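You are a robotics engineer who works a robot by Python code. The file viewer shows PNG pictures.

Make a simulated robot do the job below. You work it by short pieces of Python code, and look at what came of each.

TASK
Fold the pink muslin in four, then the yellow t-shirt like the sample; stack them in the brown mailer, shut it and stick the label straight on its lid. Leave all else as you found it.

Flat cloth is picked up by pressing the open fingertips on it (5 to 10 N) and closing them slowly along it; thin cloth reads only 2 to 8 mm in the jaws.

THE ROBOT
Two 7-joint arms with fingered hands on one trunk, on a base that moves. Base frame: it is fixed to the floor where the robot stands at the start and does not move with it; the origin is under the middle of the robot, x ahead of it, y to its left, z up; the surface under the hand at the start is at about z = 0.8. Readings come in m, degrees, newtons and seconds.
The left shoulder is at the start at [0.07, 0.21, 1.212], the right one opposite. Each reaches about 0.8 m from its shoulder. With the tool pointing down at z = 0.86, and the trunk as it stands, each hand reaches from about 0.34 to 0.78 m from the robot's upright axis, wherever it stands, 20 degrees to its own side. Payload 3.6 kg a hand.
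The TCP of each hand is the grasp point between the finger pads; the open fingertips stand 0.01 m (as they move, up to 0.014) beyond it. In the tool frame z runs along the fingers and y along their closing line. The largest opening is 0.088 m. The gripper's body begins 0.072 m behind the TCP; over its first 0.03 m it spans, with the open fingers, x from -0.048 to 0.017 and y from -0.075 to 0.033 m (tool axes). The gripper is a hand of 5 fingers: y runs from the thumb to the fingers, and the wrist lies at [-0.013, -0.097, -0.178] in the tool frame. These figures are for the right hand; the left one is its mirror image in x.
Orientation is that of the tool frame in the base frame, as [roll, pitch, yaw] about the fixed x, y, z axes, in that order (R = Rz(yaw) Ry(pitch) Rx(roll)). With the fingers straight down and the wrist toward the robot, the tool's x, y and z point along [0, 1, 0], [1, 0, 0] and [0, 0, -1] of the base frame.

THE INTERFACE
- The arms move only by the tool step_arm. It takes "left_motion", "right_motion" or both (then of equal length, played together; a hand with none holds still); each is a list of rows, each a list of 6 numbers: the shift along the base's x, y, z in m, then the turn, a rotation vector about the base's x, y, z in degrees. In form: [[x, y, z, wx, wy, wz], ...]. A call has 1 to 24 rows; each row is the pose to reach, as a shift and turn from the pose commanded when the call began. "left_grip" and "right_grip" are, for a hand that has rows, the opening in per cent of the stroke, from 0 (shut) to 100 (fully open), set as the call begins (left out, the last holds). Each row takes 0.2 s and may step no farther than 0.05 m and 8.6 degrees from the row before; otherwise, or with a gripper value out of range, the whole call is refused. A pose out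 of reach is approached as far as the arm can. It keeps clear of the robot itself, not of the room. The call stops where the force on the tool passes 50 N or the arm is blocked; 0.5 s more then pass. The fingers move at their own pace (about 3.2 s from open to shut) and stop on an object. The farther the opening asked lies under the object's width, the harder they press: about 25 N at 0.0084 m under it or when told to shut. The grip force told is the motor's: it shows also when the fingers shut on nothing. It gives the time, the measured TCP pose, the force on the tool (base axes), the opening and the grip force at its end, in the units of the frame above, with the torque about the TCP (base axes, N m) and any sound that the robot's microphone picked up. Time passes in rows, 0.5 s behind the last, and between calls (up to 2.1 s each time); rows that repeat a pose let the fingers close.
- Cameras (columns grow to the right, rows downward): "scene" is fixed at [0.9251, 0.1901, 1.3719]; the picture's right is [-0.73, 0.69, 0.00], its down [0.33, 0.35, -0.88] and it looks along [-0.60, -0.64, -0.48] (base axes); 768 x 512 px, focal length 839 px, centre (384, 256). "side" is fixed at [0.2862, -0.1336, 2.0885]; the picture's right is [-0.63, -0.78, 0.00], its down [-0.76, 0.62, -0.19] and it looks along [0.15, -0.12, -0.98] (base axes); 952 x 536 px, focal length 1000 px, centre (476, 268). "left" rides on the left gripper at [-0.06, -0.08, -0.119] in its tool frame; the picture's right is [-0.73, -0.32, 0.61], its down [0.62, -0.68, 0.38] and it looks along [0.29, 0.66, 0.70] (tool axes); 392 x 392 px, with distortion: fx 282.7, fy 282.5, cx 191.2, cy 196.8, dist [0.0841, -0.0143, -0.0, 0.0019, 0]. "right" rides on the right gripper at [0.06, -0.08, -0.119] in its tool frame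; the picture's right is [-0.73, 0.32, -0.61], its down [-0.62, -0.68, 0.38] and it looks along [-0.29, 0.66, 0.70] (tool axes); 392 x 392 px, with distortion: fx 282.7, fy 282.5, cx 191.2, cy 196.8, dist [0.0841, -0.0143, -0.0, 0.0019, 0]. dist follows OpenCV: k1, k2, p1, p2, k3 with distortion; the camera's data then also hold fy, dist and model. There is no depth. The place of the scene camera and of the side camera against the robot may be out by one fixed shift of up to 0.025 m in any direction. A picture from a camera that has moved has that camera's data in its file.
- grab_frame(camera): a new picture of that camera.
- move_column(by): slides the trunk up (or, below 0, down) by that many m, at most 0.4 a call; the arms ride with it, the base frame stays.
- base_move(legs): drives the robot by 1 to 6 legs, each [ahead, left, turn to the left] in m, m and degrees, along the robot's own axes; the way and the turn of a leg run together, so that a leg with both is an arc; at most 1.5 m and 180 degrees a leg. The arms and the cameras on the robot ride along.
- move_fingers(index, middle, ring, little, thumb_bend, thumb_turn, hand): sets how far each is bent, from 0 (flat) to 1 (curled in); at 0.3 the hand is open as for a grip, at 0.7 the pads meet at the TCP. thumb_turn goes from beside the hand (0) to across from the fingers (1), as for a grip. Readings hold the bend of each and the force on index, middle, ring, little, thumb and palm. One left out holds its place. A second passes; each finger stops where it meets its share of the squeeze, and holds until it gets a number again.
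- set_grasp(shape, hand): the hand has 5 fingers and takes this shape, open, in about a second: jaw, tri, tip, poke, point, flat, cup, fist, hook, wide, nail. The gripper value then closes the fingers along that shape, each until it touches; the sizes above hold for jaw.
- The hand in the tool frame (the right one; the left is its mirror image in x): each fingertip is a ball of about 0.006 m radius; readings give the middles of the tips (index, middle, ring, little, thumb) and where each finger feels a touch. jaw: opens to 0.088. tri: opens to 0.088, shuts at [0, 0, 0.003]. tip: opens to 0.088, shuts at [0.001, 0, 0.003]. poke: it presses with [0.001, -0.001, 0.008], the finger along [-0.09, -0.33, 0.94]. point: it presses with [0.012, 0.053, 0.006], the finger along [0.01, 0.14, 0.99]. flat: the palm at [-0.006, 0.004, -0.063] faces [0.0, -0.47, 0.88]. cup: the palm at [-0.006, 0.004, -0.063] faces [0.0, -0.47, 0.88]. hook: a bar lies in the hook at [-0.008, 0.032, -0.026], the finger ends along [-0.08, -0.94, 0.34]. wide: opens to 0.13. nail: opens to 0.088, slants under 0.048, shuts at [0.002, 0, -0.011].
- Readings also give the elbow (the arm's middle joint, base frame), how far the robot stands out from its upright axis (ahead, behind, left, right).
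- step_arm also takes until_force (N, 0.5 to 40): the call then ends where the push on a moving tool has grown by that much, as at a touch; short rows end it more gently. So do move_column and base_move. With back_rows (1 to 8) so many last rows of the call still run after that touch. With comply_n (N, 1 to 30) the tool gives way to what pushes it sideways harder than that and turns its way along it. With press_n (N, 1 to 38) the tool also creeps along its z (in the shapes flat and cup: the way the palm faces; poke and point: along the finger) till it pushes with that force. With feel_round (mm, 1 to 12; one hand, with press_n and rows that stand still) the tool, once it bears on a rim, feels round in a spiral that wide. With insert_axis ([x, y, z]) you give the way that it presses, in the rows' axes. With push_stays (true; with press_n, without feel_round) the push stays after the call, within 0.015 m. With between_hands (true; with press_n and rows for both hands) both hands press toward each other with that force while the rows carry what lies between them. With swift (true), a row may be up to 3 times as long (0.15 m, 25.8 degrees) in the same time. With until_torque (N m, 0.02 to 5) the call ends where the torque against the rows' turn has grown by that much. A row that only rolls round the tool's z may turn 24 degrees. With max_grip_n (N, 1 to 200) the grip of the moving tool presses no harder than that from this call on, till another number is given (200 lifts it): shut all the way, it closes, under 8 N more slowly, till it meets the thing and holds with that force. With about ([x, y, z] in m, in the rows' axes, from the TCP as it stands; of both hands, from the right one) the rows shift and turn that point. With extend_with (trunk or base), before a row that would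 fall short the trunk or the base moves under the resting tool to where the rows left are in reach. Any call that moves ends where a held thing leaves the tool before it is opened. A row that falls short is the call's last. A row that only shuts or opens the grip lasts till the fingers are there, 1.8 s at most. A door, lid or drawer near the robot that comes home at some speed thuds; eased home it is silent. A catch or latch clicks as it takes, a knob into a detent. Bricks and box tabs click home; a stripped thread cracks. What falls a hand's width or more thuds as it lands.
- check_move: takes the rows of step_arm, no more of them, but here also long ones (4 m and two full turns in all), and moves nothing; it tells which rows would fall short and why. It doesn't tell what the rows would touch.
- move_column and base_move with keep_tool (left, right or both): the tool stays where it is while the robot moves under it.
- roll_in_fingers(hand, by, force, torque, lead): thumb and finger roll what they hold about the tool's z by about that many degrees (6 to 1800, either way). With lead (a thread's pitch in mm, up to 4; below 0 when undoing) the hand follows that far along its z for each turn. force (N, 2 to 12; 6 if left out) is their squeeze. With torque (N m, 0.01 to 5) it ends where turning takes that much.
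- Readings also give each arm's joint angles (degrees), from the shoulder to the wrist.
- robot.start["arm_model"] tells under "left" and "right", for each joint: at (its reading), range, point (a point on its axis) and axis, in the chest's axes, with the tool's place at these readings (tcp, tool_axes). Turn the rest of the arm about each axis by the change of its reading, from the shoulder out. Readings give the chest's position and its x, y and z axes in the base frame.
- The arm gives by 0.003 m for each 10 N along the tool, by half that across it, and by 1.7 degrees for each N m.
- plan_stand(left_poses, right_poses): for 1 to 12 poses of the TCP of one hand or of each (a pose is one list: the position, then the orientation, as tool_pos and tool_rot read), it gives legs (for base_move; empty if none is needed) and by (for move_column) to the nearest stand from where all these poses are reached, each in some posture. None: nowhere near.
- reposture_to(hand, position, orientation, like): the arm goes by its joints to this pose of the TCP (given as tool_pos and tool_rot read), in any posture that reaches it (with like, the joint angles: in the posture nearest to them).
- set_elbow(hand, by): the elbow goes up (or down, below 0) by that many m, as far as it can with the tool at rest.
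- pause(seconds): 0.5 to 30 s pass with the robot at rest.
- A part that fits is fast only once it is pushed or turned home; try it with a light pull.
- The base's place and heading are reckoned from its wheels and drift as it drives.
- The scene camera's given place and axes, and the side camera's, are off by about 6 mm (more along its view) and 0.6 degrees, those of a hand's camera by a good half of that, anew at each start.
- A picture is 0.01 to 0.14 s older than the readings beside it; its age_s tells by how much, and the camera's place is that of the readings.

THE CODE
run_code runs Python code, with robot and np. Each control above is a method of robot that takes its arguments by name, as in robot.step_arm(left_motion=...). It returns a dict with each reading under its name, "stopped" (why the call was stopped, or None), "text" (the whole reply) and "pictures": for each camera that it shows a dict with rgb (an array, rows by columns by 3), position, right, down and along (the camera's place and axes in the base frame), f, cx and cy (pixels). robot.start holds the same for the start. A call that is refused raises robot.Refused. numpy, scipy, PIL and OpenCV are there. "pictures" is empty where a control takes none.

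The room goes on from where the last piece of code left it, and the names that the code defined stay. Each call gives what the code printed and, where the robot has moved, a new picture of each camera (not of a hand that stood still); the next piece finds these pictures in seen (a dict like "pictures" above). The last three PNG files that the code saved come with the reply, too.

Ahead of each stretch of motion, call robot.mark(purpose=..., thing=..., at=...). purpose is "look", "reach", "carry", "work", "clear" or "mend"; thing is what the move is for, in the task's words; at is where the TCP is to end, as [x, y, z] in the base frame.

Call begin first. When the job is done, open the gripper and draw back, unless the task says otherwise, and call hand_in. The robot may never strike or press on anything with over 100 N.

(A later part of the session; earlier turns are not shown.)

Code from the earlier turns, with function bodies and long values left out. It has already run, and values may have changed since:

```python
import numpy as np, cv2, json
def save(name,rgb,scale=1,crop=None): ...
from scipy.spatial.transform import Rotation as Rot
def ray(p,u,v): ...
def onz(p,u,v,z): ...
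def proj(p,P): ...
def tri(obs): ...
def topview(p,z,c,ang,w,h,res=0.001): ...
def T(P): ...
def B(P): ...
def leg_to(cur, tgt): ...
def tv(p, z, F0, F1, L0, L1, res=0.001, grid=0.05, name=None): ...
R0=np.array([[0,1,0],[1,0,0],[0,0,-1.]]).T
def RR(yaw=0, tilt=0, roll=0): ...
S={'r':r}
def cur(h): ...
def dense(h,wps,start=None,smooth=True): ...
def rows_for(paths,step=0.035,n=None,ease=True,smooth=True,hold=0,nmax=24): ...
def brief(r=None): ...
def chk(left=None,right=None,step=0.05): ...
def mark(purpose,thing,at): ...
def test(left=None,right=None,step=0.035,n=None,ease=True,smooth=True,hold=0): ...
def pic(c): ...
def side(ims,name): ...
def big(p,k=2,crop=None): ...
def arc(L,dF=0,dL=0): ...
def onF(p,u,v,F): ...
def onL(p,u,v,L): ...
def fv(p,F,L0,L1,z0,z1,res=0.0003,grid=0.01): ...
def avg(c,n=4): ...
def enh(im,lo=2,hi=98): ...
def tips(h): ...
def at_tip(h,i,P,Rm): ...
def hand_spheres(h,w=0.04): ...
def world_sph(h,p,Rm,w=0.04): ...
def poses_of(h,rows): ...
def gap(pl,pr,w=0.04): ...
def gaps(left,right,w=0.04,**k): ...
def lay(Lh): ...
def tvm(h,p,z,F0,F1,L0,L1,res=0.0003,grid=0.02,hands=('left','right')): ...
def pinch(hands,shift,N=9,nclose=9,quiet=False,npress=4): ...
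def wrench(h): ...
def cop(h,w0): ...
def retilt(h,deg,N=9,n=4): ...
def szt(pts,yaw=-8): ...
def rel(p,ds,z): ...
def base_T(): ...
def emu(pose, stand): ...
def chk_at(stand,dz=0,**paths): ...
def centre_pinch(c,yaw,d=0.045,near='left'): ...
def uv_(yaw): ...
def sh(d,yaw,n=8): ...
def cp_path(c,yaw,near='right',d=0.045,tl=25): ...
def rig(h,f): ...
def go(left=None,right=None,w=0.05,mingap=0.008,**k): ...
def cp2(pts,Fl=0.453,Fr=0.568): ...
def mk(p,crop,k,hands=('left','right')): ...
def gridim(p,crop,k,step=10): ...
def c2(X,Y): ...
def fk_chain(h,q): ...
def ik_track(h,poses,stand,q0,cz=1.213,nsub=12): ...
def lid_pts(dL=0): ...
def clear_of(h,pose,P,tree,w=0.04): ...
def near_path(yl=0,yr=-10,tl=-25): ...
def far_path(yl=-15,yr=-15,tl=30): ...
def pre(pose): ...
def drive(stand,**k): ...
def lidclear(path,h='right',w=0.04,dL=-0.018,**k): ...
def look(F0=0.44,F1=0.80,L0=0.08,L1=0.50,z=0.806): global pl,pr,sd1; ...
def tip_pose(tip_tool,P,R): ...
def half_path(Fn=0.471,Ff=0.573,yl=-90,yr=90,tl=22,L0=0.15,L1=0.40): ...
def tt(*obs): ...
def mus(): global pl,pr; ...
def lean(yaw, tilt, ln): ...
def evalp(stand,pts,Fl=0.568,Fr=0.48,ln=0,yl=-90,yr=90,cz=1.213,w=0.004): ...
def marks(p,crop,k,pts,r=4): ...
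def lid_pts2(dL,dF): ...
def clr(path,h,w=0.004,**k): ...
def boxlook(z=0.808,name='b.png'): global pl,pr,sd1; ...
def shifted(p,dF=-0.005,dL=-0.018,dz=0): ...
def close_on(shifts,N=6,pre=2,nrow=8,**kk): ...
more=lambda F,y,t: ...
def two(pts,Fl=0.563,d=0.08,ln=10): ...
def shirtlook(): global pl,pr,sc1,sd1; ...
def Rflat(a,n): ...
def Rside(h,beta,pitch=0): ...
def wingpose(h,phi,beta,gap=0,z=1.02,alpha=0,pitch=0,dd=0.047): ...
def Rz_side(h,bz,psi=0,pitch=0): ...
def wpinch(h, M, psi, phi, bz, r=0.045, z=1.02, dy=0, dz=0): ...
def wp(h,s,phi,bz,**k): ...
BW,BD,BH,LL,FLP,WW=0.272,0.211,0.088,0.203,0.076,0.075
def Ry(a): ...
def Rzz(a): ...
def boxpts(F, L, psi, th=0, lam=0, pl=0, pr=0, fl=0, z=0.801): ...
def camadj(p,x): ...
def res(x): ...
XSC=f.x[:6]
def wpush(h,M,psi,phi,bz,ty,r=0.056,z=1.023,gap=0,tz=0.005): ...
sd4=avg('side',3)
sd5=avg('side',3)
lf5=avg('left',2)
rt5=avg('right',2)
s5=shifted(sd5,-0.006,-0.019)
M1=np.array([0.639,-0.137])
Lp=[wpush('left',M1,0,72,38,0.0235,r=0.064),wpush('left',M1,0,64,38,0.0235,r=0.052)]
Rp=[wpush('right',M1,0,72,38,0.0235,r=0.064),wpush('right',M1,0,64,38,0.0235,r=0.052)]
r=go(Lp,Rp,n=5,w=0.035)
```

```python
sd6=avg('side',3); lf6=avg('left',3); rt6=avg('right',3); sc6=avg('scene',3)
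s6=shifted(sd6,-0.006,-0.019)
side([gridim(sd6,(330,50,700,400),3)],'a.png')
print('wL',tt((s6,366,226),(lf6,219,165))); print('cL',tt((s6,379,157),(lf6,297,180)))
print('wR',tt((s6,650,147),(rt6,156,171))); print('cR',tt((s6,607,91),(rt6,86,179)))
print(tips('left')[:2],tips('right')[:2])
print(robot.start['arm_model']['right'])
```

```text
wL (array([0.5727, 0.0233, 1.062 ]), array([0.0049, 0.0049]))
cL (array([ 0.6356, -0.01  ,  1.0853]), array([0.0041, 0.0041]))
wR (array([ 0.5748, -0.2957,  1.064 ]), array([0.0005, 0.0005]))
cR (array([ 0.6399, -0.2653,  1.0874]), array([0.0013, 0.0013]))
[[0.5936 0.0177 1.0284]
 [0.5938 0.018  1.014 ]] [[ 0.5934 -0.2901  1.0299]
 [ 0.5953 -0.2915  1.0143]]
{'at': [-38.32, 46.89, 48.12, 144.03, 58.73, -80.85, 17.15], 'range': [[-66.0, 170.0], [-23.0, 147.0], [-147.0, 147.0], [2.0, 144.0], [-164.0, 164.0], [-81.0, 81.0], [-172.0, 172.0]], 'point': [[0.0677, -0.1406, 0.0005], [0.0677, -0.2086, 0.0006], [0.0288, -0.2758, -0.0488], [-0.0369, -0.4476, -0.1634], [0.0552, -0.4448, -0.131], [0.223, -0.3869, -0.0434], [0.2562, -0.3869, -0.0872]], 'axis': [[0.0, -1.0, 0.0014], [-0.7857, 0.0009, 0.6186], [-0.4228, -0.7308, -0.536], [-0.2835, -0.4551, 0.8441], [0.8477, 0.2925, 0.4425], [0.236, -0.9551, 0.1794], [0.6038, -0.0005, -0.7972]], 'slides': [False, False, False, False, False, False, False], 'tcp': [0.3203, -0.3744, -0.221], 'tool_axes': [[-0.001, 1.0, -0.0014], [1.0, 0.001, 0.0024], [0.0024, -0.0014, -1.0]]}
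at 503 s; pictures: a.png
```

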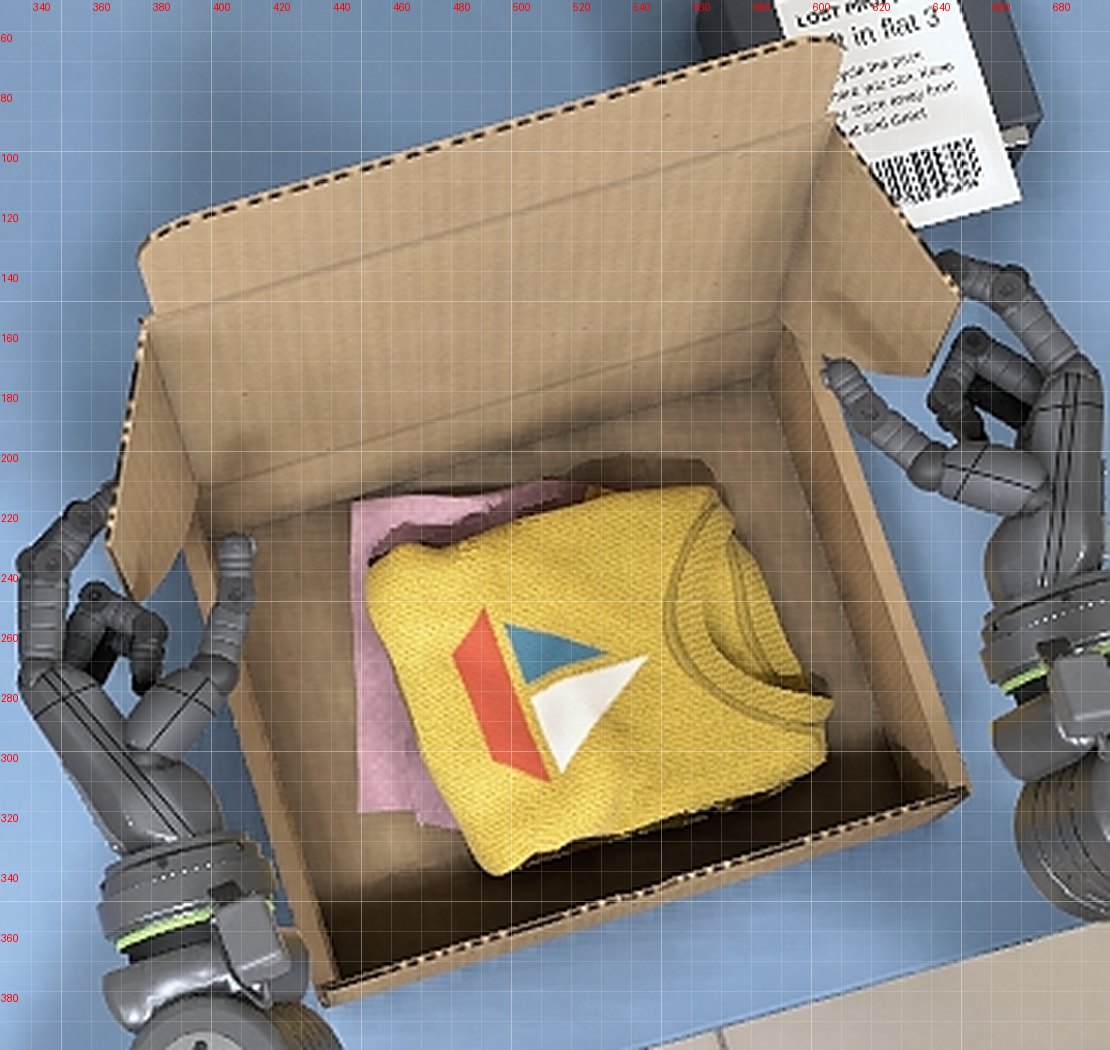

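```python
for nm,(u,v,z) in dict(tl=(395,121,1.166),tr=(595,62.5,1.166),cl=(381,156,1.092),cr=(605,90,1.092),FL=(437,385,.889),FR=(653,313.5,.889)).items():
    print(nm,np.round(T(onz(s6,u,v,z)),4))
c6=camadj(sc6,XSC)
print(tt((s6,595,62.5),(c6,240,57.5)))
CF=0.6385; CZ=1.092; PSI=1.0; LG=-0.158
def fpinch(phi,tilt,r=0.058,dz=0,back=0,F=CF,roll=0):
    f=np.radians(phi); R=Rzz(PSI)@Ry(-tilt)@Rot.from_euler('x',roll,degrees=True).as_matrix()@R0
    p=np.array([F,LG,CZ+dz])+Rzz(PSI)@np.array([-r*np.sin(f),0,r*np.cos(f)])
    return (p+R@np.array([0,0.002,-0.003-back]),R)
p0,R0r=cur('right')
from scipy.spatial.transform import Slerp
def mid(Ra,Rb,s): return Slerp([0,1],Rot.from_matrix([Ra,Rb]))(s).as_matrix()
Rg=fpinch(0,16)[1]
UP=[(np.array([0.540,-0.285,1.045]),mid(R0r,Rg,0.1)),(np.array([0.555,-0.23,1.14]),mid(R0r,Rg,0.55)),(np.array([0.610,-0.170,1.190]),mid(R0r,Rg,0.92)),fpinch(0,16,back=0.025),fpinch(0,16)]
print(test(None,UP,step=0.035)[1:], len(test(None,UP,step=0.035)[0]['right_motion']))
FO=[fpinch(20,42,dz=-0.001),fpinch(45,62,dz=-0.001),fpinch(70,70,dz=-0.001),fpinch(95,72,dz=-0.001)]
rows=rows_for({'right':UP},step=0.035); ps=poses_of('right',rows['right_motion'])+FO
o=ik_track('right',ps,base_T(),S['r']['right_joint angles'],cz=S['r']['chest position'][2])
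for p,x in zip(ps,o): print(np.round(p[0],3),np.round(x[0],3) if np.ndim(x[0])<2 else '',np.round(x[1]),round(gap(cur('left'),p,0.035)[0],3))
```

```text
tl [ 0.6399 -0.0392  1.166 ]
tr [ 0.645  -0.2428  1.166 ]
cl [ 0.6335 -0.0165  1.092 ]
cr [ 0.6398 -0.2612  1.092 ]
FL [ 0.4061 -0.0066  0.889 ]
FR [ 0.4187 -0.2811  0.889 ]
(array([ 0.6423, -0.2416,  1.1685]), array([0.0018, 0.0018]))
(False, ['right hand would fall short: row 6, 7, 8, 9, 10, 11, 12, 13, 14, 15, 16, 17, 18, 19, 20 (row 6: joint 5 at its end (1 is at the shoulder); short by 0.013 m and 5.0 degrees; another posture of the arm reaches the last pose; with extend_with the robot looks for a place from which the rows are in reach)']) 20
[ 0.568 -0.277  1.027] [ 16.825  36.17  -41.259 117.478 140.75   49.045 -18.79 ] [[ 0. -0.  1.]
 [ 0. -0.  1.]
 [ 0. -0.  1.]
 [ 0. -1.  1.]
 [ 0. -0.  1.]
 [ 0. -0.  1.]
 [ 0. -0.  1.]] 0.224
[ 0.553 -0.282  1.034] [ 16.281  39.819 -41.546 122.085 143.887  51.061 -22.133] [[ 0. -0.  1.]
 [ 0. -0.  1.]
 [ 0. -0.  1.]
 [ 0. -1.  1.]
 [ 0. -0.  1.]
 [ 0. -0.  1.]
 [ 0. -0.  1.]] 0.229
[ 0.54  -0.285  1.044] [ 17.06   43.843 -42.099 126.62  148.53   53.396 -26.77 ] [[ 0. -0.  1.]
 [ 0. -0.  1.]
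 [ 0. -0.  1.]
 [ 0. -1.  1.]
 [ 0. -0.  1.]
 [ 0. -0.  1.]
 [ 0. -0.  1.]] 0.235
[ 0.54  -0.284  1.056] [ 21.212  46.57  -43.448 128.888 155.523  55.605 -33.402] [[ 0. -0.  1.]
 [ 0. -0.  1.]
 [ 0. -0.  1.]
 [ 0. -1.  1.]
 [ 0. -0.  1.]
 [ 0. -0.  1.]
 [ 0. -0.  1.]] 0.236
[ 0.541 -0.279  1.07 ] [ 32.222  51.581 -51.935 130.763 162.     59.989 -35.39 ] [[ 0. -0.  1.]
 [ 0. -0.  1.]
 [ 0. -0.  1.]
 [ 0. -1.  1.]
 [ 0. -1.  1.]
 [ 0. -0.  1.]
 [ 0. -0.  1.]] 0.234
[ 0.543 -0.273  1.084] [ 55.042  56.973 -73.011 132.203 162.     65.008 -30.597] [[ 0. -0.  1.]
 [ 0. -0.  1.]
 [ 0. -0.  1.]
 [ 0. -1.  1.]
 [ 0. -1.  1.]
 [ 0. -0.  1.]
 [ 0. -0.  1.]] 0.231
[ 0.545 -0.264  1.098] [ 65.011  56.686 -78.889 133.538 162.     67.596 -35.584] [[ 0. -0.  1.]
 [ 0. -0.  1.]
 [ 0. -0.  1.]
 [ 0. -1.  1.]
 [ 0. -1.  1.]
 [ 0. -0.  1.]
 [ 0. -0.  1.]] 0.227
[ 0.547 -0.254  1.111] [ 63.942  54.194 -72.371 134.85  162.     70.994 -47.114] [[ 0. -0.  1.]
 [ 0. -0.  1.]
 [ 0. -0.  1.]
 [ 0. -1.  1.]
 [ 0. -1.  1.]
 [ 0. -0.  1.]
 [ 0. -0.  1.]] 0.223
[ 0.55  -0.244  1.124] [ 37.84   35.447 -36.37  135.283 162.     79.    -83.756] [[ 0. -0.  1.]
 [ 0. -0.  1.]
 [ 0. -0.  1.]
 [ 0. -1.  1.]
 [ 0. -0.  1.]
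 [ 0. -0.  1.]
 [ 0. -0.  1.]] 0.218
[ 0.553 -0.234  1.135] [  25.193  -21.      -0.441  130.294  162.      79.    -154.905] [[ 0. -0.  1.]
 [ 0. -0.  1.]
 [ 0. -0.  1.]
 [ 0. -0.  1.]
 [ 0. -0.  1.]
 [ 0. -0.  1.]
 [ 0. -0.  1.]] 0.215
[ 0.557 -0.225  1.146] [  29.62   -21.      -1.756  127.95   162.      79.    -158.776] [[ 0. -0.  1.]
 [ 0. -0.  1.]
 [ 0. -0.  1.]
 [ 0. -0.  1.]
 [ 0. -0.  1.]
 [ 0. -0.  1.]
 [ 0. -0.  1.]] 0.213
[ 0.563 -0.215  1.157] [  34.287  -21.      -3.064  124.837  162.      79.    -162.065] [[ 0. -0.  1.]
 [ 0. -0.  1.]
 [ 0. -0.  1.]
 [ 0. -0.  1.]
 [ 0. -0.  1.]
 [ 0. -0.  1.]
 [ 0. -0.  1.]] 0.212
[ 0.571 -0.205  1.168] [  39.061  -21.      -4.237  120.87   161.838   79.    -164.915] [[ 0. -0.  1.]
 [ 0. -0.  1.]
 [ 0. -0.  1.]
 [ 0. -0.  1.]
 [ 0. -0.  1.]
 [ 0. -0.  1.]
 [ 0. -0.  1.]] 0.21
[ 0.581 -0.194  1.178] [  43.804  -21.      -4.232  116.141  158.234   79.    -169.691] [[ 0. -0.  1.]
 [ 0. -0.  1.]
 [ 0. -0.  1.]
 [ 0. -0.  1.]
 [ 0. -0.  1.]
 [ 0. -0.  1.]
 [ 0. -0.  1.]] 0.209
[ 0.593 -0.184  1.186] [  48.12   -21.      -5.201  110.602  157.282   79.    -170.   ] [[ 0. -0.  1.]
 [ 0. -0.  1.]
 [ 0. -0.  1.]
 [ 0. -0.  1.]
 [ 0. -0.  1.]
 [ 0. -0.  1.]
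 [ 0. -0.  1.]] 0.208
[ 0.605 -0.174  1.19 ] [  52.04   -21.      -6.269  104.359  157.125   79.    -170.   ] [[ 0. -0.  1.]
 [ 0. -0.  1.]
 [ 0. -0.  1.]
 [ 0. -0.  1.]
 [ 0. -0.  1.]
 [ 0. -0.  1.]
 [ 1. -0.  1.]] 0.204
[ 0.619 -0.164  1.188] [  55.107  -21.      -7.369   97.548  157.417   79.    -170.   ] [[ 0. -0.  1.]
 [ 0. -0.  1.]
 [ 0. -0.  1.]
 [ 0. -0.  1.]
 [ 0. -0.  1.]
 [ 0. -0.  1.]
 [ 1. -0.  1.]] 0.198
[ 0.632 -0.158  1.179] [  56.731  -21.      -8.398   91.694  158.009   79.    -170.   ] [[ 0. -0.  1.]
 [ 0. -0.  1.]
 [ 0. -0.  1.]
 [ 0. -0.  1.]
 [ 0. -0.  1.]
 [ 0. -0.  1.]
 [ 1. -0.  1.]] 0.19
[ 0.637 -0.158  1.166] [  55.49   -21.      -8.629   90.25   158.195   79.    -170.   ] [[ 0. -0.  1.]
 [ 0. -0.  1.]
 [ 0. -0.  1.]
 [ 0. -0.  1.]
 [ 0. -0.  1.]
 [ 0. -0.  1.]
 [ 1. -0.  1.]] 0.181
[ 0.64  -0.158  1.153] [  53.901  -21.      -8.884   89.899  158.2     79.    -170.   ] [[ 0. -0.  1.]
 [ 0. -0.  1.]
 [ 0. -0.  1.]
 [ 0. -0.  1.]
 [ 0. -0.  1.]
 [ 0. -0.  1.]
 [ 1. -0.  1.]] 0.173
[ 0.618 -0.158  1.149] [  33.49   -19.176  -19.961  108.239  152.27    68.968 -168.296] [[ 0. -0.  1.]
 [ 0. -0.  1.]
 [ 0. -0.  1.]
 [ 0. -0.  1.]
 [ 0. -0.  1.]
 [ 0. -0.  1.]
 [ 0. -0.  1.]] 0.106
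[ 0.596 -0.159  1.135] [  18.421  -13.851  -25.497  113.558  139.336   41.937 -156.156] [[ 0. -0.  1.]
 [ 0. -0.  1.]
 [ 0. -0.  1.]
 [ 0. -0.  1.]
 [ 0. -0.  1.]
 [ 0. -0.  1.]
 [ 0. -0.  1.]] 0.067
[ 0.582 -0.159  1.114] [   9.483  -15.358  -24.044  112.551  125.472   25.362 -145.886] [[ 0. -0.  1.]
 [ 0. -0.  1.]
 [ 0. -0.  1.]
 [ 0. -0.  1.]
 [ 0. -0.  1.]
 [ 0. -0.  1.]
 [ 0. -0.  1.]] 0.063
[ 0.578 -0.159  1.089] [   4.037  -19.729  -20.071  109.95   114.712   14.457 -138.704] [[ 0. -0.  1.]
 [ 0. -0.  1.]
 [ 0. -0.  1.]
 [ 0. -0.  1.]
 [ 0. -0.  1.]
 [ 0. -0.  1.]
 [ 0. -0.  1.]] 0.064
at 503 s; pictures: scene, side
```

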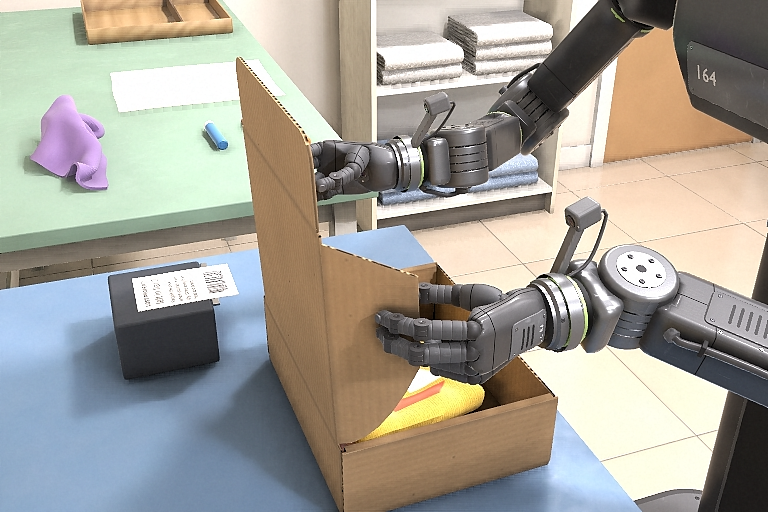

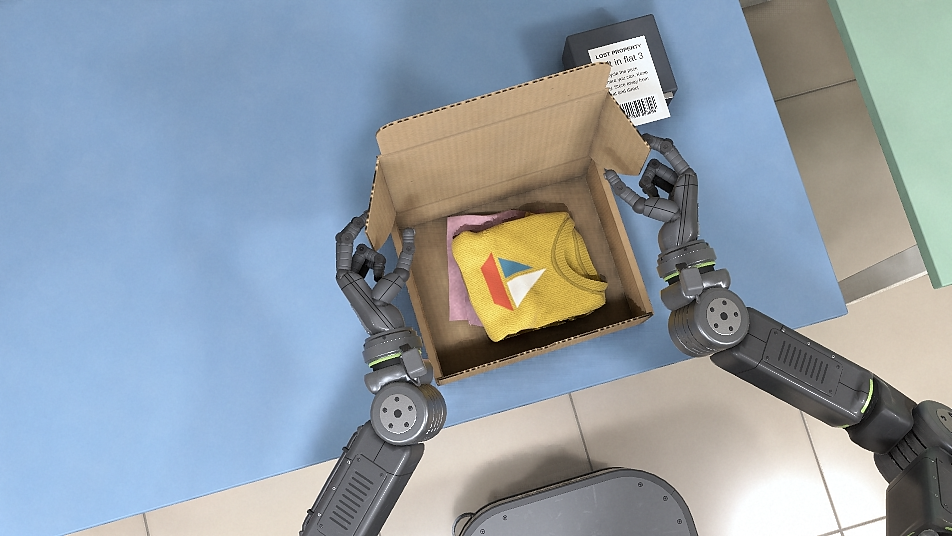

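```python
def fkT(h,q,stand=None,cz=None):
    stand=stand or base_T(); cz=cz or S['r']['chest position'][2]
    Rz=Rzz(stand[2]); c=np.array([stand[0],stand[1],cz])+Rz@[0.0065,0,0]
    P,Ax,tc,Rc=fk_chain(h,np.array(q,float)); return (Rz@tc+c,Rz@Rc)
def cloud(F,L,psi,lam=0,pl=64,pr=64,fl=0,body=True):
    pts=[]; Q=Rzz(psi); o=np.array([F,L,0.801]); H=np.array([-0.0015,0,BH]); Ql=Ry(-lam)
    if body:
        for z in np.arange(0.0,BH+1e-6,0.011):
            for f_ in np.arange(-BD,0.001,0.005):
                for l in (BW/2,BW/2-0.012,-BW/2,-BW/2+0.012): pts.append([f_,l,z])
            for l in np.arange(-BW/2,BW/2,0.005):
                pts.append([0,l,z]); pts.append([-BD,l,z])
    for l in np.arange(-0.1245,0.125,0.00498):
        for s_ in np.arange(0,LL,0.005): pts.append(H+Ql@np.array([0,l,s_]))
        if abs(l)<0.121:
            for s_ in np.arange(0,FLP+0.001,0.004): pts.append(H+Ql@(np.array([0,l,LL])+Ry(-fl)@np.array([0,0,s_])))
    for s,ph in ((1,pl),(-1,pr)):
        f=np.radians(ph); u=np.array([-np.sin(f),s*np.cos(f),0])
        for d in np.arange(0,0.0721,0.004):
            for s_ in np.arange(0.086-0.086*np.sqrt(max(0,1-(d/0.072)**2)),0.2-0.36*d,0.004): pts.append(H+Ql@(np.array([0,s*0.1255,s_])+d*u))
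    return o+np.array(pts)@Q.T
from scipy.spatial import cKDTree
CF=0.6385
trc=cKDTree(cloud(0.630,-0.136,2.0,lam=-2.3))
q0=np.array(S['r']['right_joint angles'])
for roll in (0,15,30):
    ps=[fpinch(0,16,back=0.03,roll=roll),fpinch(0,16,roll=roll),fpinch(20,42,roll=roll),fpinch(45,62,roll=roll),fpinch(70,70,roll=roll),fpinch(95,72,roll=roll)]
    o=ik_track('right',ps,base_T(),[45,50,-20,100,70,-60,-10],cz=1.214)
    print(roll)
    for p,x in zip(ps,o): print(np.round(x[0]),round(x[2],4),gap(cur('left'),p,0.035)[0],np.round(x[1][3],2))
```

```text
0
[101.  20. -84.  89.  51. -79.  69.] 0.0001 0.192 [ 0.36 -0.43  1.27]
[ 98.  20. -86.  88.  48. -77.  71.] 0.0 0.173 [ 0.37 -0.43  1.26]
[ 101.   24. -102.  108.   17.  -79.   98.] 0.0001 0.107 [ 0.36 -0.45  1.27]
[ 60.  24. -73. 114. -31. -79.  77.] 0.0001 0.067 [ 0.33 -0.45  1.08]
[ 55.  25. -77. 113. -46. -78.  85.] 0.0 0.062 [ 0.31 -0.46  1.06]
[ 53.  25. -80. 110. -52. -78.  89.] 0.0 0.064 [ 0.3  -0.46  1.04]
15
[ 81.  23. -58.  94.  43. -79.  61.] 0.0001 0.201 [ 0.36 -0.45  1.18]
[ 78.  22. -60.  92.  40. -76.  62.] 0.0 0.178 [ 0.36 -0.45  1.17]
[ 68.  29. -65. 111.   6. -67.  75.] 0.0 0.137 [ 0.33 -0.48  1.12]
[ 56.  31. -69. 116. -28. -61.  87.] 0.0 0.103 [ 0.31 -0.49  1.07]
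[ 50.  32. -70. 115. -46. -59.  94.] 0.0 0.098 [ 0.29 -0.49  1.05]
[ 47.  32. -72. 112. -55. -58.  99.] 0.0 0.096 [ 0.28 -0.49  1.03]
30
[ 62.  17. -33.  96.  38. -78.  50.] 0.0 0.204 [ 0.35 -0.43  1.1 ]
[ 60.  15. -35.  95.  36. -75.  50.] 0.0 0.178 [ 0.34 -0.42  1.09]
[ 45.  20. -36. 110.  14. -54.  52.] 0.0 0.167 [ 0.3  -0.45  1.03]
[ 30.  19. -34. 114.  -9. -31.  53.] 0.0 0.14 [ 0.24 -0.44  0.97]
[ 21.  15. -30. 113. -20. -17.  52.] 0.0 0.136 [ 0.2  -0.42  0.94]
[ 16.  12. -28. 110. -25. -10.  52.] 0.0 0.132 [ 0.18 -0.4   0.93]
at 503 s; pictures: none, as the robot has not moved
```

```python
def track(h,path,tree,w=0.035,q0=None,show=True,other=None,**k):
    rows=rows_for({h:path},nmax=99,**k); ps=poses_of(h,rows[h+'_motion'])
    o=ik_track(h,ps,base_T(),q0 if q0 is not None else S['r'][h+'_joint angles'],cz=S['r']['chest position'][2])
    oh='left' if h=='right' else 'right'; po=other or cur(oh)
    if show:
        for p,x in zip(ps,o): print(np.round(p[0],3),np.round(x[0]),round(x[2],3),clear_of(h,p,x[1],tree,w),(gap(po,p,w) if h=='right' else gap(p,po,w))[0])
    return rows,o
def chk_rows(h,path):
    p0,Ra=cur(h); rows=[list(B(p-p0))+list(B(Rot.from_matrix(R@Ra.T).as_rotvec(degrees=True))) for p,R in path]
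    c=robot.check_move(**{h+'_motion':rows}); return [l for l in c['text'].split('\n') if 'fingertips' not in l]
for roll in (35,45):
    Rg=fpinch(0,16,roll=roll)[1]; Rs=Rz_side('right',80)
    UP=[(np.array([0.553,-0.315,1.05]),Rz_side('right',58)),(np.array([0.585,-0.325,1.13]),Rs),(np.array([0.622,-0.255,1.195]),mid(Rs,Rg,0.6)),fpinch(0,16,back=0.035,roll=roll),fpinch(0,16,roll=roll)]
    FO=[fpinch(*a,dz=-0.001,roll=roll) for a in ((20,42),(45,62),(70,70),(95,72))]
    print(roll); track('right',UP+FO,trc,step=0.05,ease=False)
    print(chk_rows('right',UP+FO))
```

```text
35
[ 0.561 -0.296  1.029] [ 15.  44. -39. 118. 144.  38. -13.] 0.0 (np.float64(0.01), np.float64(0.11)) 0.244
[ 0.554 -0.311  1.043] [ 15.  52. -36. 119. 149.  27.  -9.] 0.0 (np.float64(0.021), np.float64(0.144)) 0.263
[ 0.555 -0.318  1.062] [ 20.  58. -37. 116. 154.  16.  -8.] 0.0 (np.float64(0.025), np.float64(0.175)) 0.275
[ 0.568 -0.323  1.095] [ 32.  63. -44. 111. 162.   4.  -6.] 0.0 (np.float64(0.033), np.float64(0.18)) 0.288
[ 0.583 -0.325  1.126] [ 48.  64. -55. 104. 162.  -8.   0.] 0.0 (np.float64(0.049), np.float64(0.18)) 0.302
[ 0.594 -0.321  1.148] [ 67.  66. -73. 102. 157.  -9.   7.] 0.0 (np.float64(0.064), np.float64(0.183)) 0.306
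[ 0.604 -0.306  1.169] [ 91.  64. -96. 101. 149.  -7.  17.] 0.0 (np.float64(0.047), np.float64(0.184)) 0.301
[ 0.613 -0.285  1.185] [ 111.   58. -116.  101.  145.   -4.   24.] 0.0 (np.float64(0.03), np.float64(0.185)) 0.292
[ 0.62  -0.262  1.194] [ 124.   49. -130.  100.  145.   -1.   28.] 0.0 (np.float64(0.018), np.float64(0.184)) 0.278
[ 0.625 -0.239  1.194] [ 132.   39. -140.   99.  146.    2.   30.] 0.0 (np.float64(0.009), np.float64(0.168)) 0.261
[ 0.628 -0.212  1.19 ] [ 137.   29. -145.   99.  162.    4.   17.] 0.009 (np.float64(0.008), np.float64(0.155)) 0.237
[ 0.632 -0.183  1.182] [ 140.   18. -145.   98.  162.    6.   21.] 0.061 (np.float64(0.011), np.float64(0.16)) 0.212
[ 0.64  -0.16   1.152] [ 137.   13. -145.   96.  162.   12.   21.] 0.068 (np.float64(-0.001), np.float64(0.137)) 0.178
[ 0.636 -0.16   1.151] [ 135.   14. -145.  102.  162.   24.   12.] 0.062 (np.float64(0.0), np.float64(0.137)) 0.174
[ 0.627 -0.16   1.15 ] [ 132.   18. -145.  106.  162.   35.    2.] 0.034 (np.float64(-0.0), np.float64(0.136)) 0.171
[ 0.619 -0.16   1.149] [ 128.   21. -145.  109.  162.   46.   -4.] 0.003 (np.float64(-0.006), np.float64(0.125)) 0.167
[ 0.611 -0.16   1.145] [ 124.   22. -145.  112.  157.   57.   -7.] 0.0 (np.float64(-0.002), np.float64(0.116)) 0.163
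[ 0.602 -0.16   1.139] [ 120.   22. -145.  112.  150.   67.  -10.] 0.0 (np.float64(0.008), np.float64(0.109)) 0.156
[ 0.589 -0.161  1.126] [ 114.   22. -145.  112.  142.   77.  -14.] 0.0 (np.float64(0.023), np.float64(0.107)) 0.149
[ 0.579 -0.161  1.089] [ 100.   27. -137.  108.  130.   79.  -23.] 0.0 (np.float64(0.033), np.float64(0.102)) 0.133
['every row is in reach']
45
[ 0.562 -0.295  1.029] [ 15.  44. -39. 118. 144.  38. -13.] 0.0 (np.float64(0.009), np.float64(0.11)) 0.244
[ 0.554 -0.311  1.042] [ 15.  52. -36. 119. 149.  27.  -9.] 0.0 (np.float64(0.021), np.float64(0.143)) 0.263
[ 0.555 -0.318  1.061] [ 19.  58. -37. 116. 154.  16.  -8.] 0.0 (np.float64(0.025), np.float64(0.175)) 0.275
[ 0.568 -0.323  1.093] [ 31.  62. -44. 111. 162.   5.  -7.] 0.0 (np.float64(0.032), np.float64(0.18)) 0.288
[ 0.583 -0.325  1.125] [ 47.  64. -55. 104. 162.  -8.   0.] 0.0 (np.float64(0.049), np.float64(0.179)) 0.301
[ 0.594 -0.319  1.149] [ 66.  65. -71. 102. 157.  -9.   6.] 0.0 (np.float64(0.063), np.float64(0.181)) 0.305
[ 0.606 -0.3    1.173] [ 89.  63. -93. 101. 150.  -7.  16.] 0.0 (np.float64(0.041), np.float64(0.18)) 0.298
[ 0.616 -0.273  1.191] [ 108.   57. -112.  100.  146.   -4.   23.] 0.0 (np.float64(0.021), np.float64(0.179)) 0.285
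[ 0.624 -0.248  1.195] [ 119.   49. -124.   98.  145.   -1.   26.] 0.0 (np.float64(0.008), np.float64(0.171)) 0.267
[ 0.628 -0.219  1.189] [ 127.   39. -135.   98.  146.    3.   27.] 0.0 (np.float64(0.007), np.float64(0.15)) 0.242
[ 0.633 -0.187  1.177] [ 131.   28. -142.   96.  148.    6.   28.] 0.0 (np.float64(0.012), np.float64(0.129)) 0.212
[ 0.64  -0.16   1.152] [ 128.   22. -144.   95.  150.   13.   28.] 0.0 (np.float64(-0.011), np.float64(0.103)) 0.178
[ 0.635 -0.16   1.15 ] [ 128.   23. -145.   99.  149.   24.   22.] 0.0 (np.float64(-0.01), np.float64(0.109)) 0.174
[ 0.627 -0.16   1.15 ] [ 126.   24. -145.  103.  148.   34.   16.] 0.0 (np.float64(-0.007), np.float64(0.109)) 0.17
[ 0.619 -0.16   1.148] [ 124.   25. -145.  106.  145.   44.   11.] 0.0 (np.float64(-0.006), np.float64(0.101)) 0.167
[ 0.611 -0.161  1.145] [ 121.   25. -145.  108.  141.   54.    6.] 0.0 (np.float64(-0.004), np.float64(0.092)) 0.163
[ 0.602 -0.161  1.139] [ 117.   26. -145.  108.  136.   63.    2.] 0.0 (np.float64(0.004), np.float64(0.086)) 0.157
[ 0.589 -0.161  1.126] [ 111.   25. -145.  108.  129.   72.   -3.] 0.0 (np.float64(0.018), np.float64(0.084)) 0.148
[ 0.579 -0.161  1.088] [ 103.   25. -144.  104.  122.   79.   -7.] 0.0 (np.float64(0.027), np.float64(0.086)) 0.133
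['every row is in reach']
at 503 s; pictures: scene, side
```

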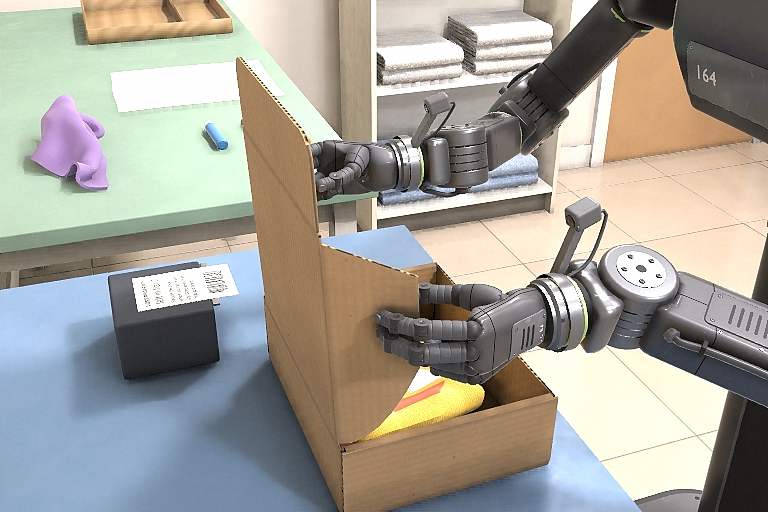

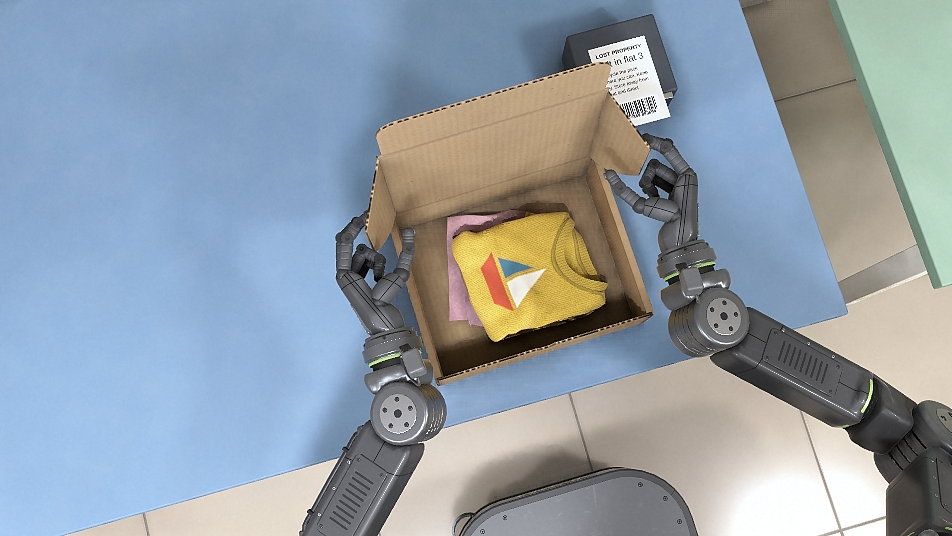

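```python
p0,R0r=cur('right')
for roll in (0,12,22):
  for t0 in (20,32,45):
    Rg=fpinch(0,t0,roll=roll)[1]
    UP=[(np.array([0.545,-0.295,1.05]),mid(R0r,Rg,0.08)),(np.array([0.56,-0.26,1.14]),mid(R0r,Rg,0.5)),(np.array([0.612,-0.18,1.192]),mid(R0r,Rg,0.92)),fpinch(0,t0,roll=roll)]
    FO=[fpinch(*a,dz=-0.001,roll=roll) for a in ((20,max(42,t0+15)),(45,max(60,t0+22)),(70,68),(90,68))]
    a=chk_rows('right',UP+FO)
    Rs=Rz_side('right',75)
    UP2=[(np.array([0.553,-0.315,1.05]),Rz_side('right',56)),(np.array([0.585,-0.325,1.13]),Rs),(np.array([0.615,-0.255,1.2]),mid(Rs,Rg,0.6)),fpinch(0,t0,back=0.035,roll=roll),fpinch(0,t0,roll=roll)]
    b=chk_rows('right',UP2+FO)
    print(roll,t0,'|',a[0][:130],'|',b[0][:130])
```

```text
0 20 | right hand would fall short: row 2, 3, 4, 5, 6 (row 2: joint 5 at its end (1 is at the shoulder); short by 0.066 m and 27.0 degree | right hand would fall short: row 7, 8, 9 (row 7: joint 3, 6 at its end (1 is at the shoulder); short by 0.006 m and 4.0 degrees; a
0 32 | right hand would fall short: row 2, 3, 4, 5 (row 2: joint 5 at its end (1 is at the shoulder); short by 0.054 m and 21.0 degrees;  | right hand would fall short: row 7, 8, 9 (row 7: joint 3, 6 at its end (1 is at the shoulder); short by 0.007 m and 3.0 degrees; a
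0 45 | right hand would fall short: row 2, 3 (row 2: joint 5 at its end (1 is at the shoulder); short by 0.028 m and 11.0 degrees; anothe | right hand would fall short: row 7, 8, 9 (row 7: joint 3, 6 at its end (1 is at the shoulder); short by 0.028 m and 8.0 degrees; a
12 20 | right hand would fall short: row 2, 3, 4, 5, 6 (row 2: joint 5 at its end (1 is at the shoulder); short by 0.063 m and 23.0 degree | every row is in reach
12 32 | right hand would fall short: row 2, 3, 4, 5, 6 (row 2: joint 5 at its end (1 is at the shoulder); short by 0.046 m and 17.0 degree | every row is in reach
12 45 | right hand would fall short: row 2, 3, 4, 5 (row 2: joint 5 at its end (1 is at the shoulder); short by 0.019 m and 7.0 degrees; a | every row is in reach
22 20 | right hand would fall short: row 2, 3, 4, 5, 6 (row 2: joint 3, 5 at its end (1 is at the shoulder); short by 0.043 m and 14.0 deg | every row is in reach
22 32 | right hand would fall short: row 2, 3, 4, 5, 6 (row 2: joint 5 at its end (1 is at the shoulder); short by 0.038 m and 12.0 degree | every row is in reach
22 45 | right hand would fall short: row 2, 3, 4, 5 (row 2: joint 5 at its end (1 is at the shoulder); short by 0.006 m and 2.0 degrees; a | every row is in reach
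at 503 s; pictures: scene, side
```

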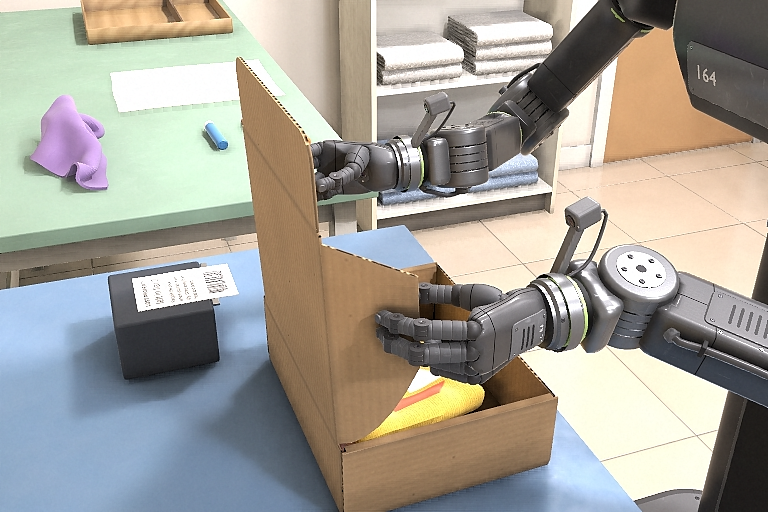

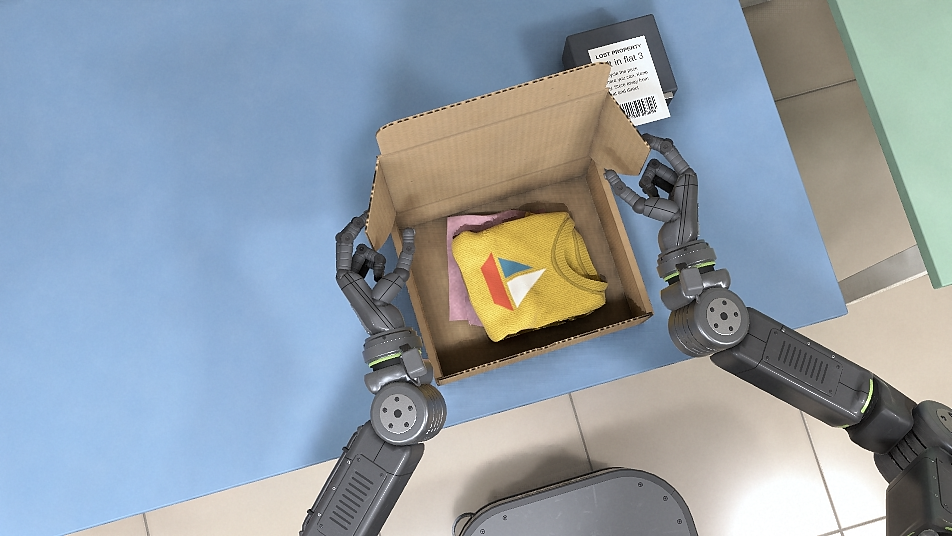

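```python
RL_=16; CF=0.6385
Rg=fpinch(0,20,roll=RL_)[1]; Rs=Rz_side('right',75)
UP2=[(np.array([0.553,-0.315,1.05]),Rz_side('right',56)),(np.array([0.585,-0.322,1.135]),Rs),(np.array([0.615,-0.250,1.205]),mid(Rs,Rg,0.6)),(np.array([0.634,-0.172,1.188]),Rg),fpinch(0,20,roll=RL_,r=0.0595,F=0.640)]
FO=[fpinch(*a,dz=-0.001,roll=RL_) for a in ((20,43),(45,60),(70,68),(92,68))]
Rw=Rz_side('right',24)
BACK=[(np.array([0.535,-0.175,1.11]),FO[-1][1]),(np.array([0.52,-0.25,1.09]),mid(FO[-1][1],Rz_side('right',35),0.55)),(np.array([0.545,-0.29,1.045]),Rz_side('right',30)),wpinch('right',[0.637,-0.137],0,64,26,r=0.055,z=1.04)]
print(chk_rows('right',UP2+FO+BACK))
try:
    t=test(None,UP2,step=0.04); print(t[1:],len(t[0]['right_motion']))
except Exception as e: print(e)
trc=cKDTree(cloud(0.630,-0.136,2.0,lam=-2.3))
rows,o=track('right',UP2,trc,step=0.04)
```

```text
['every row is in reach']
(False, ['right hand would fall short: row 14, 15, 16, 17, 18, 19, 20, 21 (row 14: joint 3, 5 at its end (1 is at the shoulder); short by 0.015 m and 7.0 degrees; another posture of the arm reaches the last pose; with extend_with the robot looks for a place from which the rows are in reach)']) 21
[ 0.572 -0.281  1.023] [ 16.  37. -40. 116. 140.  46. -16.] 0.0 (np.float64(0.002), np.float64(0.089)) 0.227
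[ 0.565 -0.29   1.026] [ 15.  41. -39. 118. 142.  42. -14.] 0.0 (np.float64(0.007), np.float64(0.1)) 0.238
[ 0.558 -0.302  1.032] [ 15.  46. -38. 119. 145.  36. -12.] 0.0 (np.float64(0.015), np.float64(0.12)) 0.252
[ 0.553 -0.313  1.044] [ 15.  52. -36. 119. 149.  28.  -9.] 0.0 (np.float64(0.023), np.float64(0.145)) 0.265
[ 0.556 -0.317  1.064] [ 20.  57. -37. 118. 155.  19.  -8.] 0.0 (np.float64(0.025), np.float64(0.173)) 0.274
[ 0.57  -0.321  1.099] [ 33.  63. -45. 114. 162.  11.  -6.] 0.0 (np.float64(0.033), np.float64(0.177)) 0.286
[ 0.583 -0.322  1.131] [ 48.  65. -57. 108. 162.   1.   1.] 0.0 (np.float64(0.051), np.float64(0.176)) 0.299
[ 0.59  -0.32   1.148] [ 67.  67. -75. 107. 162.   0.   4.] 0.0 (np.float64(0.063), np.float64(0.181)) 0.304
[ 0.595 -0.314  1.163] [ 91.  67. -98. 107. 162.   2.   6.] 0.0 (np.float64(0.059), np.float64(0.186)) 0.304
[ 0.6   -0.304  1.177] [ 112.   63. -119.  107.  162.    5.    9.] 0.0 (np.float64(0.05), np.float64(0.191)) 0.301
[ 0.604 -0.292  1.189] [ 126.   56. -133.  107.  162.    6.   13.] 0.0 (np.float64(0.042), np.float64(0.196)) 0.296
[ 0.607 -0.278  1.198] [ 135.   48. -142.  107.  162.    8.   16.] 0.0 (np.float64(0.034), np.float64(0.201)) 0.29
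[ 0.611 -0.263  1.203] [ 141.   40. -145.  107.  162.    9.   19.] 0.035 (np.float64(0.029), np.float64(0.199)) 0.281
[ 0.615 -0.249  1.205] [ 145.   32. -145.  107.  162.   10.   20.] 0.08 (np.float64(0.024), np.float64(0.205)) 0.272
[ 0.619 -0.233  1.204] [ 149.   23. -145.  107.  162.   10.   22.] 0.118 (np.float64(0.023), np.float64(0.216)) 0.26
[ 0.623 -0.215  1.202] [ 152.   15. -145.  107.  162.   11.   25.] 0.148 (np.float64(0.023), np.float64(0.228)) 0.245
[ 0.627 -0.196  1.197] [ 155.    6. -145.  106.  162.   10.   28.] 0.171 (np.float64(0.023), np.float64(0.236)) 0.23
[ 0.631 -0.181  1.192] [ 156.   -2. -145.  105.  162.    9.   31.] 0.188 (np.float64(0.022), np.float64(0.238)) 0.216
[ 0.635 -0.17   1.186] [ 156.   -7. -145.  104.  162.    8.   33.] 0.198 (np.float64(0.021), np.float64(0.235)) 0.206
[ 0.639 -0.163  1.168] [ 155.   -9. -145.  104.  162.   11.   33.] 0.204 (np.float64(0.015), np.float64(0.225)) 0.19
[ 0.641 -0.159  1.155] [ 153.  -10. -145.  104.  162.   13.   33.] 0.209 (np.float64(0.014), np.float64(0.219)) 0.179
at 503 s; pictures: scene, side
```

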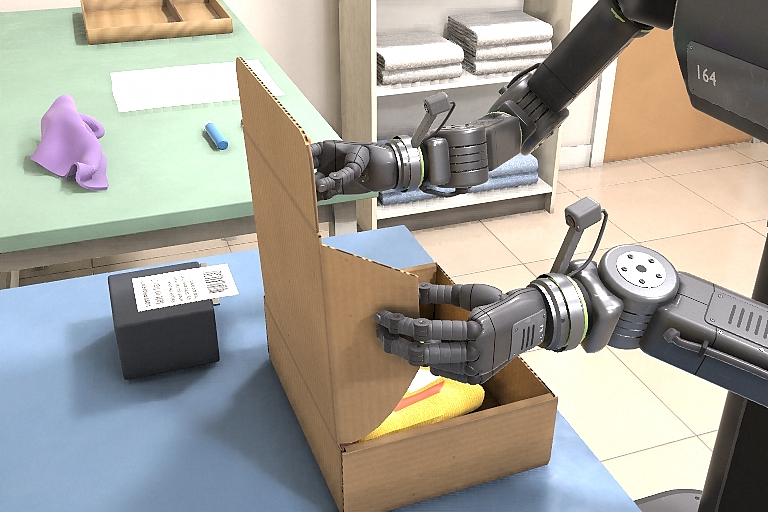

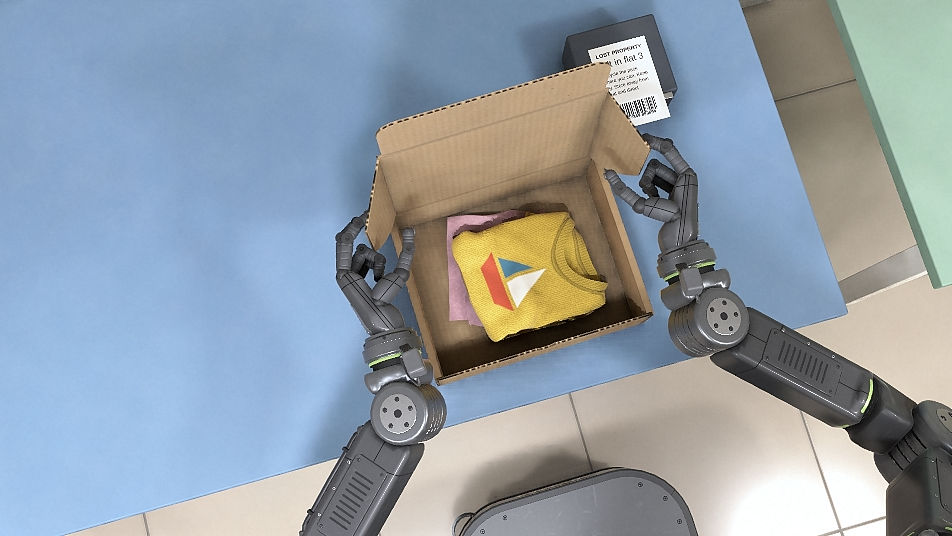

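```python
brief()
best=[]
for bzs in (85,92,100):
  for zz in (1.08,1.13):
    Rg=fpinch(0,20,roll=RL_)[1]; Rs=Rz_side('right',bzs)
    U=[(np.array([0.555,-0.318,1.04]),Rz_side('right',62)),(np.array([0.590,-0.335,zz]),Rs),(np.array([0.620,-0.265,1.195]),mid(Rs,Rg,0.55)),(np.array([0.634,-0.172,1.188]),Rg),fpinch(0,20,roll=RL_,r=0.0595,F=0.640)]
    try:
        t=test(None,U,step=0.045); print(bzs,zz,t[1],t[2][0][:140],len(t[0]['right_motion']))
        if t[1]: best.append((bzs,zz,U))
    except Exception as e: print(bzs,zz,e)
if best:
    U=best[0][2]; rows,o=track('right',U,trc,step=0.045)
```

```text
t 503.5 stopped None base [-0.0007 -0.1424] -0.6313685140804637 chest z 1.2143
left [0.577  0.0006 1.0224] yaw 116.7 tilt -64.6 roll -89.8 F [3.6 1.9 3.7] w 0.0349 g 0.1 ff [0.1, 0.0, 0.0, 0.1, 0.0, 0.1] q [16.1, 36.1, -38.4, 115.3, 140.7, 46.9, -16.7]
right [ 0.5774 -0.2745  1.0224] yaw 71.4 tilt 123.5 roll 89.6 F [-2.5 -0.3  1.8] w 0.0352 g 0.0 ff [0.2, 0.0, 0.0, 0.0, 0.1, 0.1] q [18.1, 33.4, -41.1, 113.9, 138.9, 47.9, -17.0]
["left joints allow a turn about the tool's z of: [250.0, -20.0]", "right joints allow a turn about the tool's z of: [20.0, -240.0]", 'stops so far: 4, the hardest at 75 N']
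85 1.08 True every row is in reach 20
85 1.13 True every row is in reach 20
92 1.08 True every row is in reach 22
92 1.13 True every row is in reach 22
100 1.08 True every row is in reach 23
100 1.13 True every row is in reach 23
[ 0.573 -0.28   1.023] [ 17.  37. -40. 116. 140.  45. -16.] 0.0 (np.float64(0.002), np.float64(0.088)) 0.226
[ 0.566 -0.288  1.025] [ 16.  41. -40. 117. 142.  40. -14.] 0.0 (np.float64(0.006), np.float64(0.099)) 0.236
[ 0.56  -0.299  1.028] [ 15.  46. -38. 117. 145.  33. -11.] 0.0 (np.float64(0.012), np.float64(0.117)) 0.249
[ 0.556 -0.311  1.034] [ 15.  52. -36. 116. 147.  23.  -8.] 0.0 (np.float64(0.02), np.float64(0.14)) 0.263
[ 0.556 -0.32   1.042] [ 16.  55. -35. 113. 149.  11.  -5.] 0.0 (np.float64(0.026), np.float64(0.166)) 0.276
[ 0.566 -0.328  1.054] [ 22.  57. -36. 107. 151.  -2.  -3.] 0.0 (np.float64(0.032), np.float64(0.184)) 0.287
[ 0.581 -0.333  1.068] [ 31.  57. -40.  98. 152. -15.  -1.] 0.0 (np.float64(0.03), np.float64(0.183)) 0.296
[ 0.592 -0.335  1.084] [ 40.  57. -45.  92. 151. -24.   2.] 0.0 (np.float64(0.034), np.float64(0.182)) 0.303
[ 0.599 -0.329  1.108] [ 52.  61. -57.  95. 143. -20.  11.] 0.0 (np.float64(0.043), np.float64(0.179)) 0.302
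[ 0.605 -0.318  1.136] [ 70.  63. -73.  98. 130. -16.  26.] 0.0 (np.float64(0.056), np.float64(0.18)) 0.3
[ 0.61  -0.302  1.163] [ 90.  62. -92.  99. 114. -14.  45.] 0.0 (np.float64(0.039), np.float64(0.187)) 0.296
[ 0.615 -0.285  1.185] [ 105.   58. -104.  100.   96.  -15.   64.] 0.0 (np.float64(0.03), np.float64(0.196)) 0.292
[ 0.619 -0.268  1.195] [ 112.   54. -109.  101.   83.  -20.   76.] 0.0 (np.float64(0.023), np.float64(0.19)) 0.283
[ 0.623 -0.25   1.195] [ 114.   49. -110.  101.   73.  -25.   84.] 0.0 (np.float64(0.016), np.float64(0.179)) 0.269
[ 0.625 -0.228  1.194] [ 116.   44. -110.  101.   66.  -32.   88.] 0.0 (np.float64(0.015), np.float64(0.17)) 0.251
[ 0.628 -0.205  1.193] [ 118.   38. -110.  100.   62.  -38.   90.] 0.0 (np.float64(0.018), np.float64(0.165)) 0.234
[ 0.631 -0.185  1.19 ] [ 119.   33. -111.   98.   60.  -43.   90.] 0.0 (np.float64(0.02), np.float64(0.165)) 0.219
[ 0.634 -0.172  1.188] [ 120.   28. -112.   96.   60.  -47.   90.] 0.0 (np.float64(0.022), np.float64(0.165)) 0.208
[ 0.638 -0.163  1.17 ] [ 118.   26. -113.   96.   57.  -46.   92.] 0.0 (np.float64(0.016), np.float64(0.15)) 0.192
[ 0.641 -0.159  1.155] [ 116.   26. -113.   95.   54.  -46.   94.] 0.0 (np.float64(0.014), np.float64(0.138)) 0.179
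at 503 s; pictures: scene, side
```

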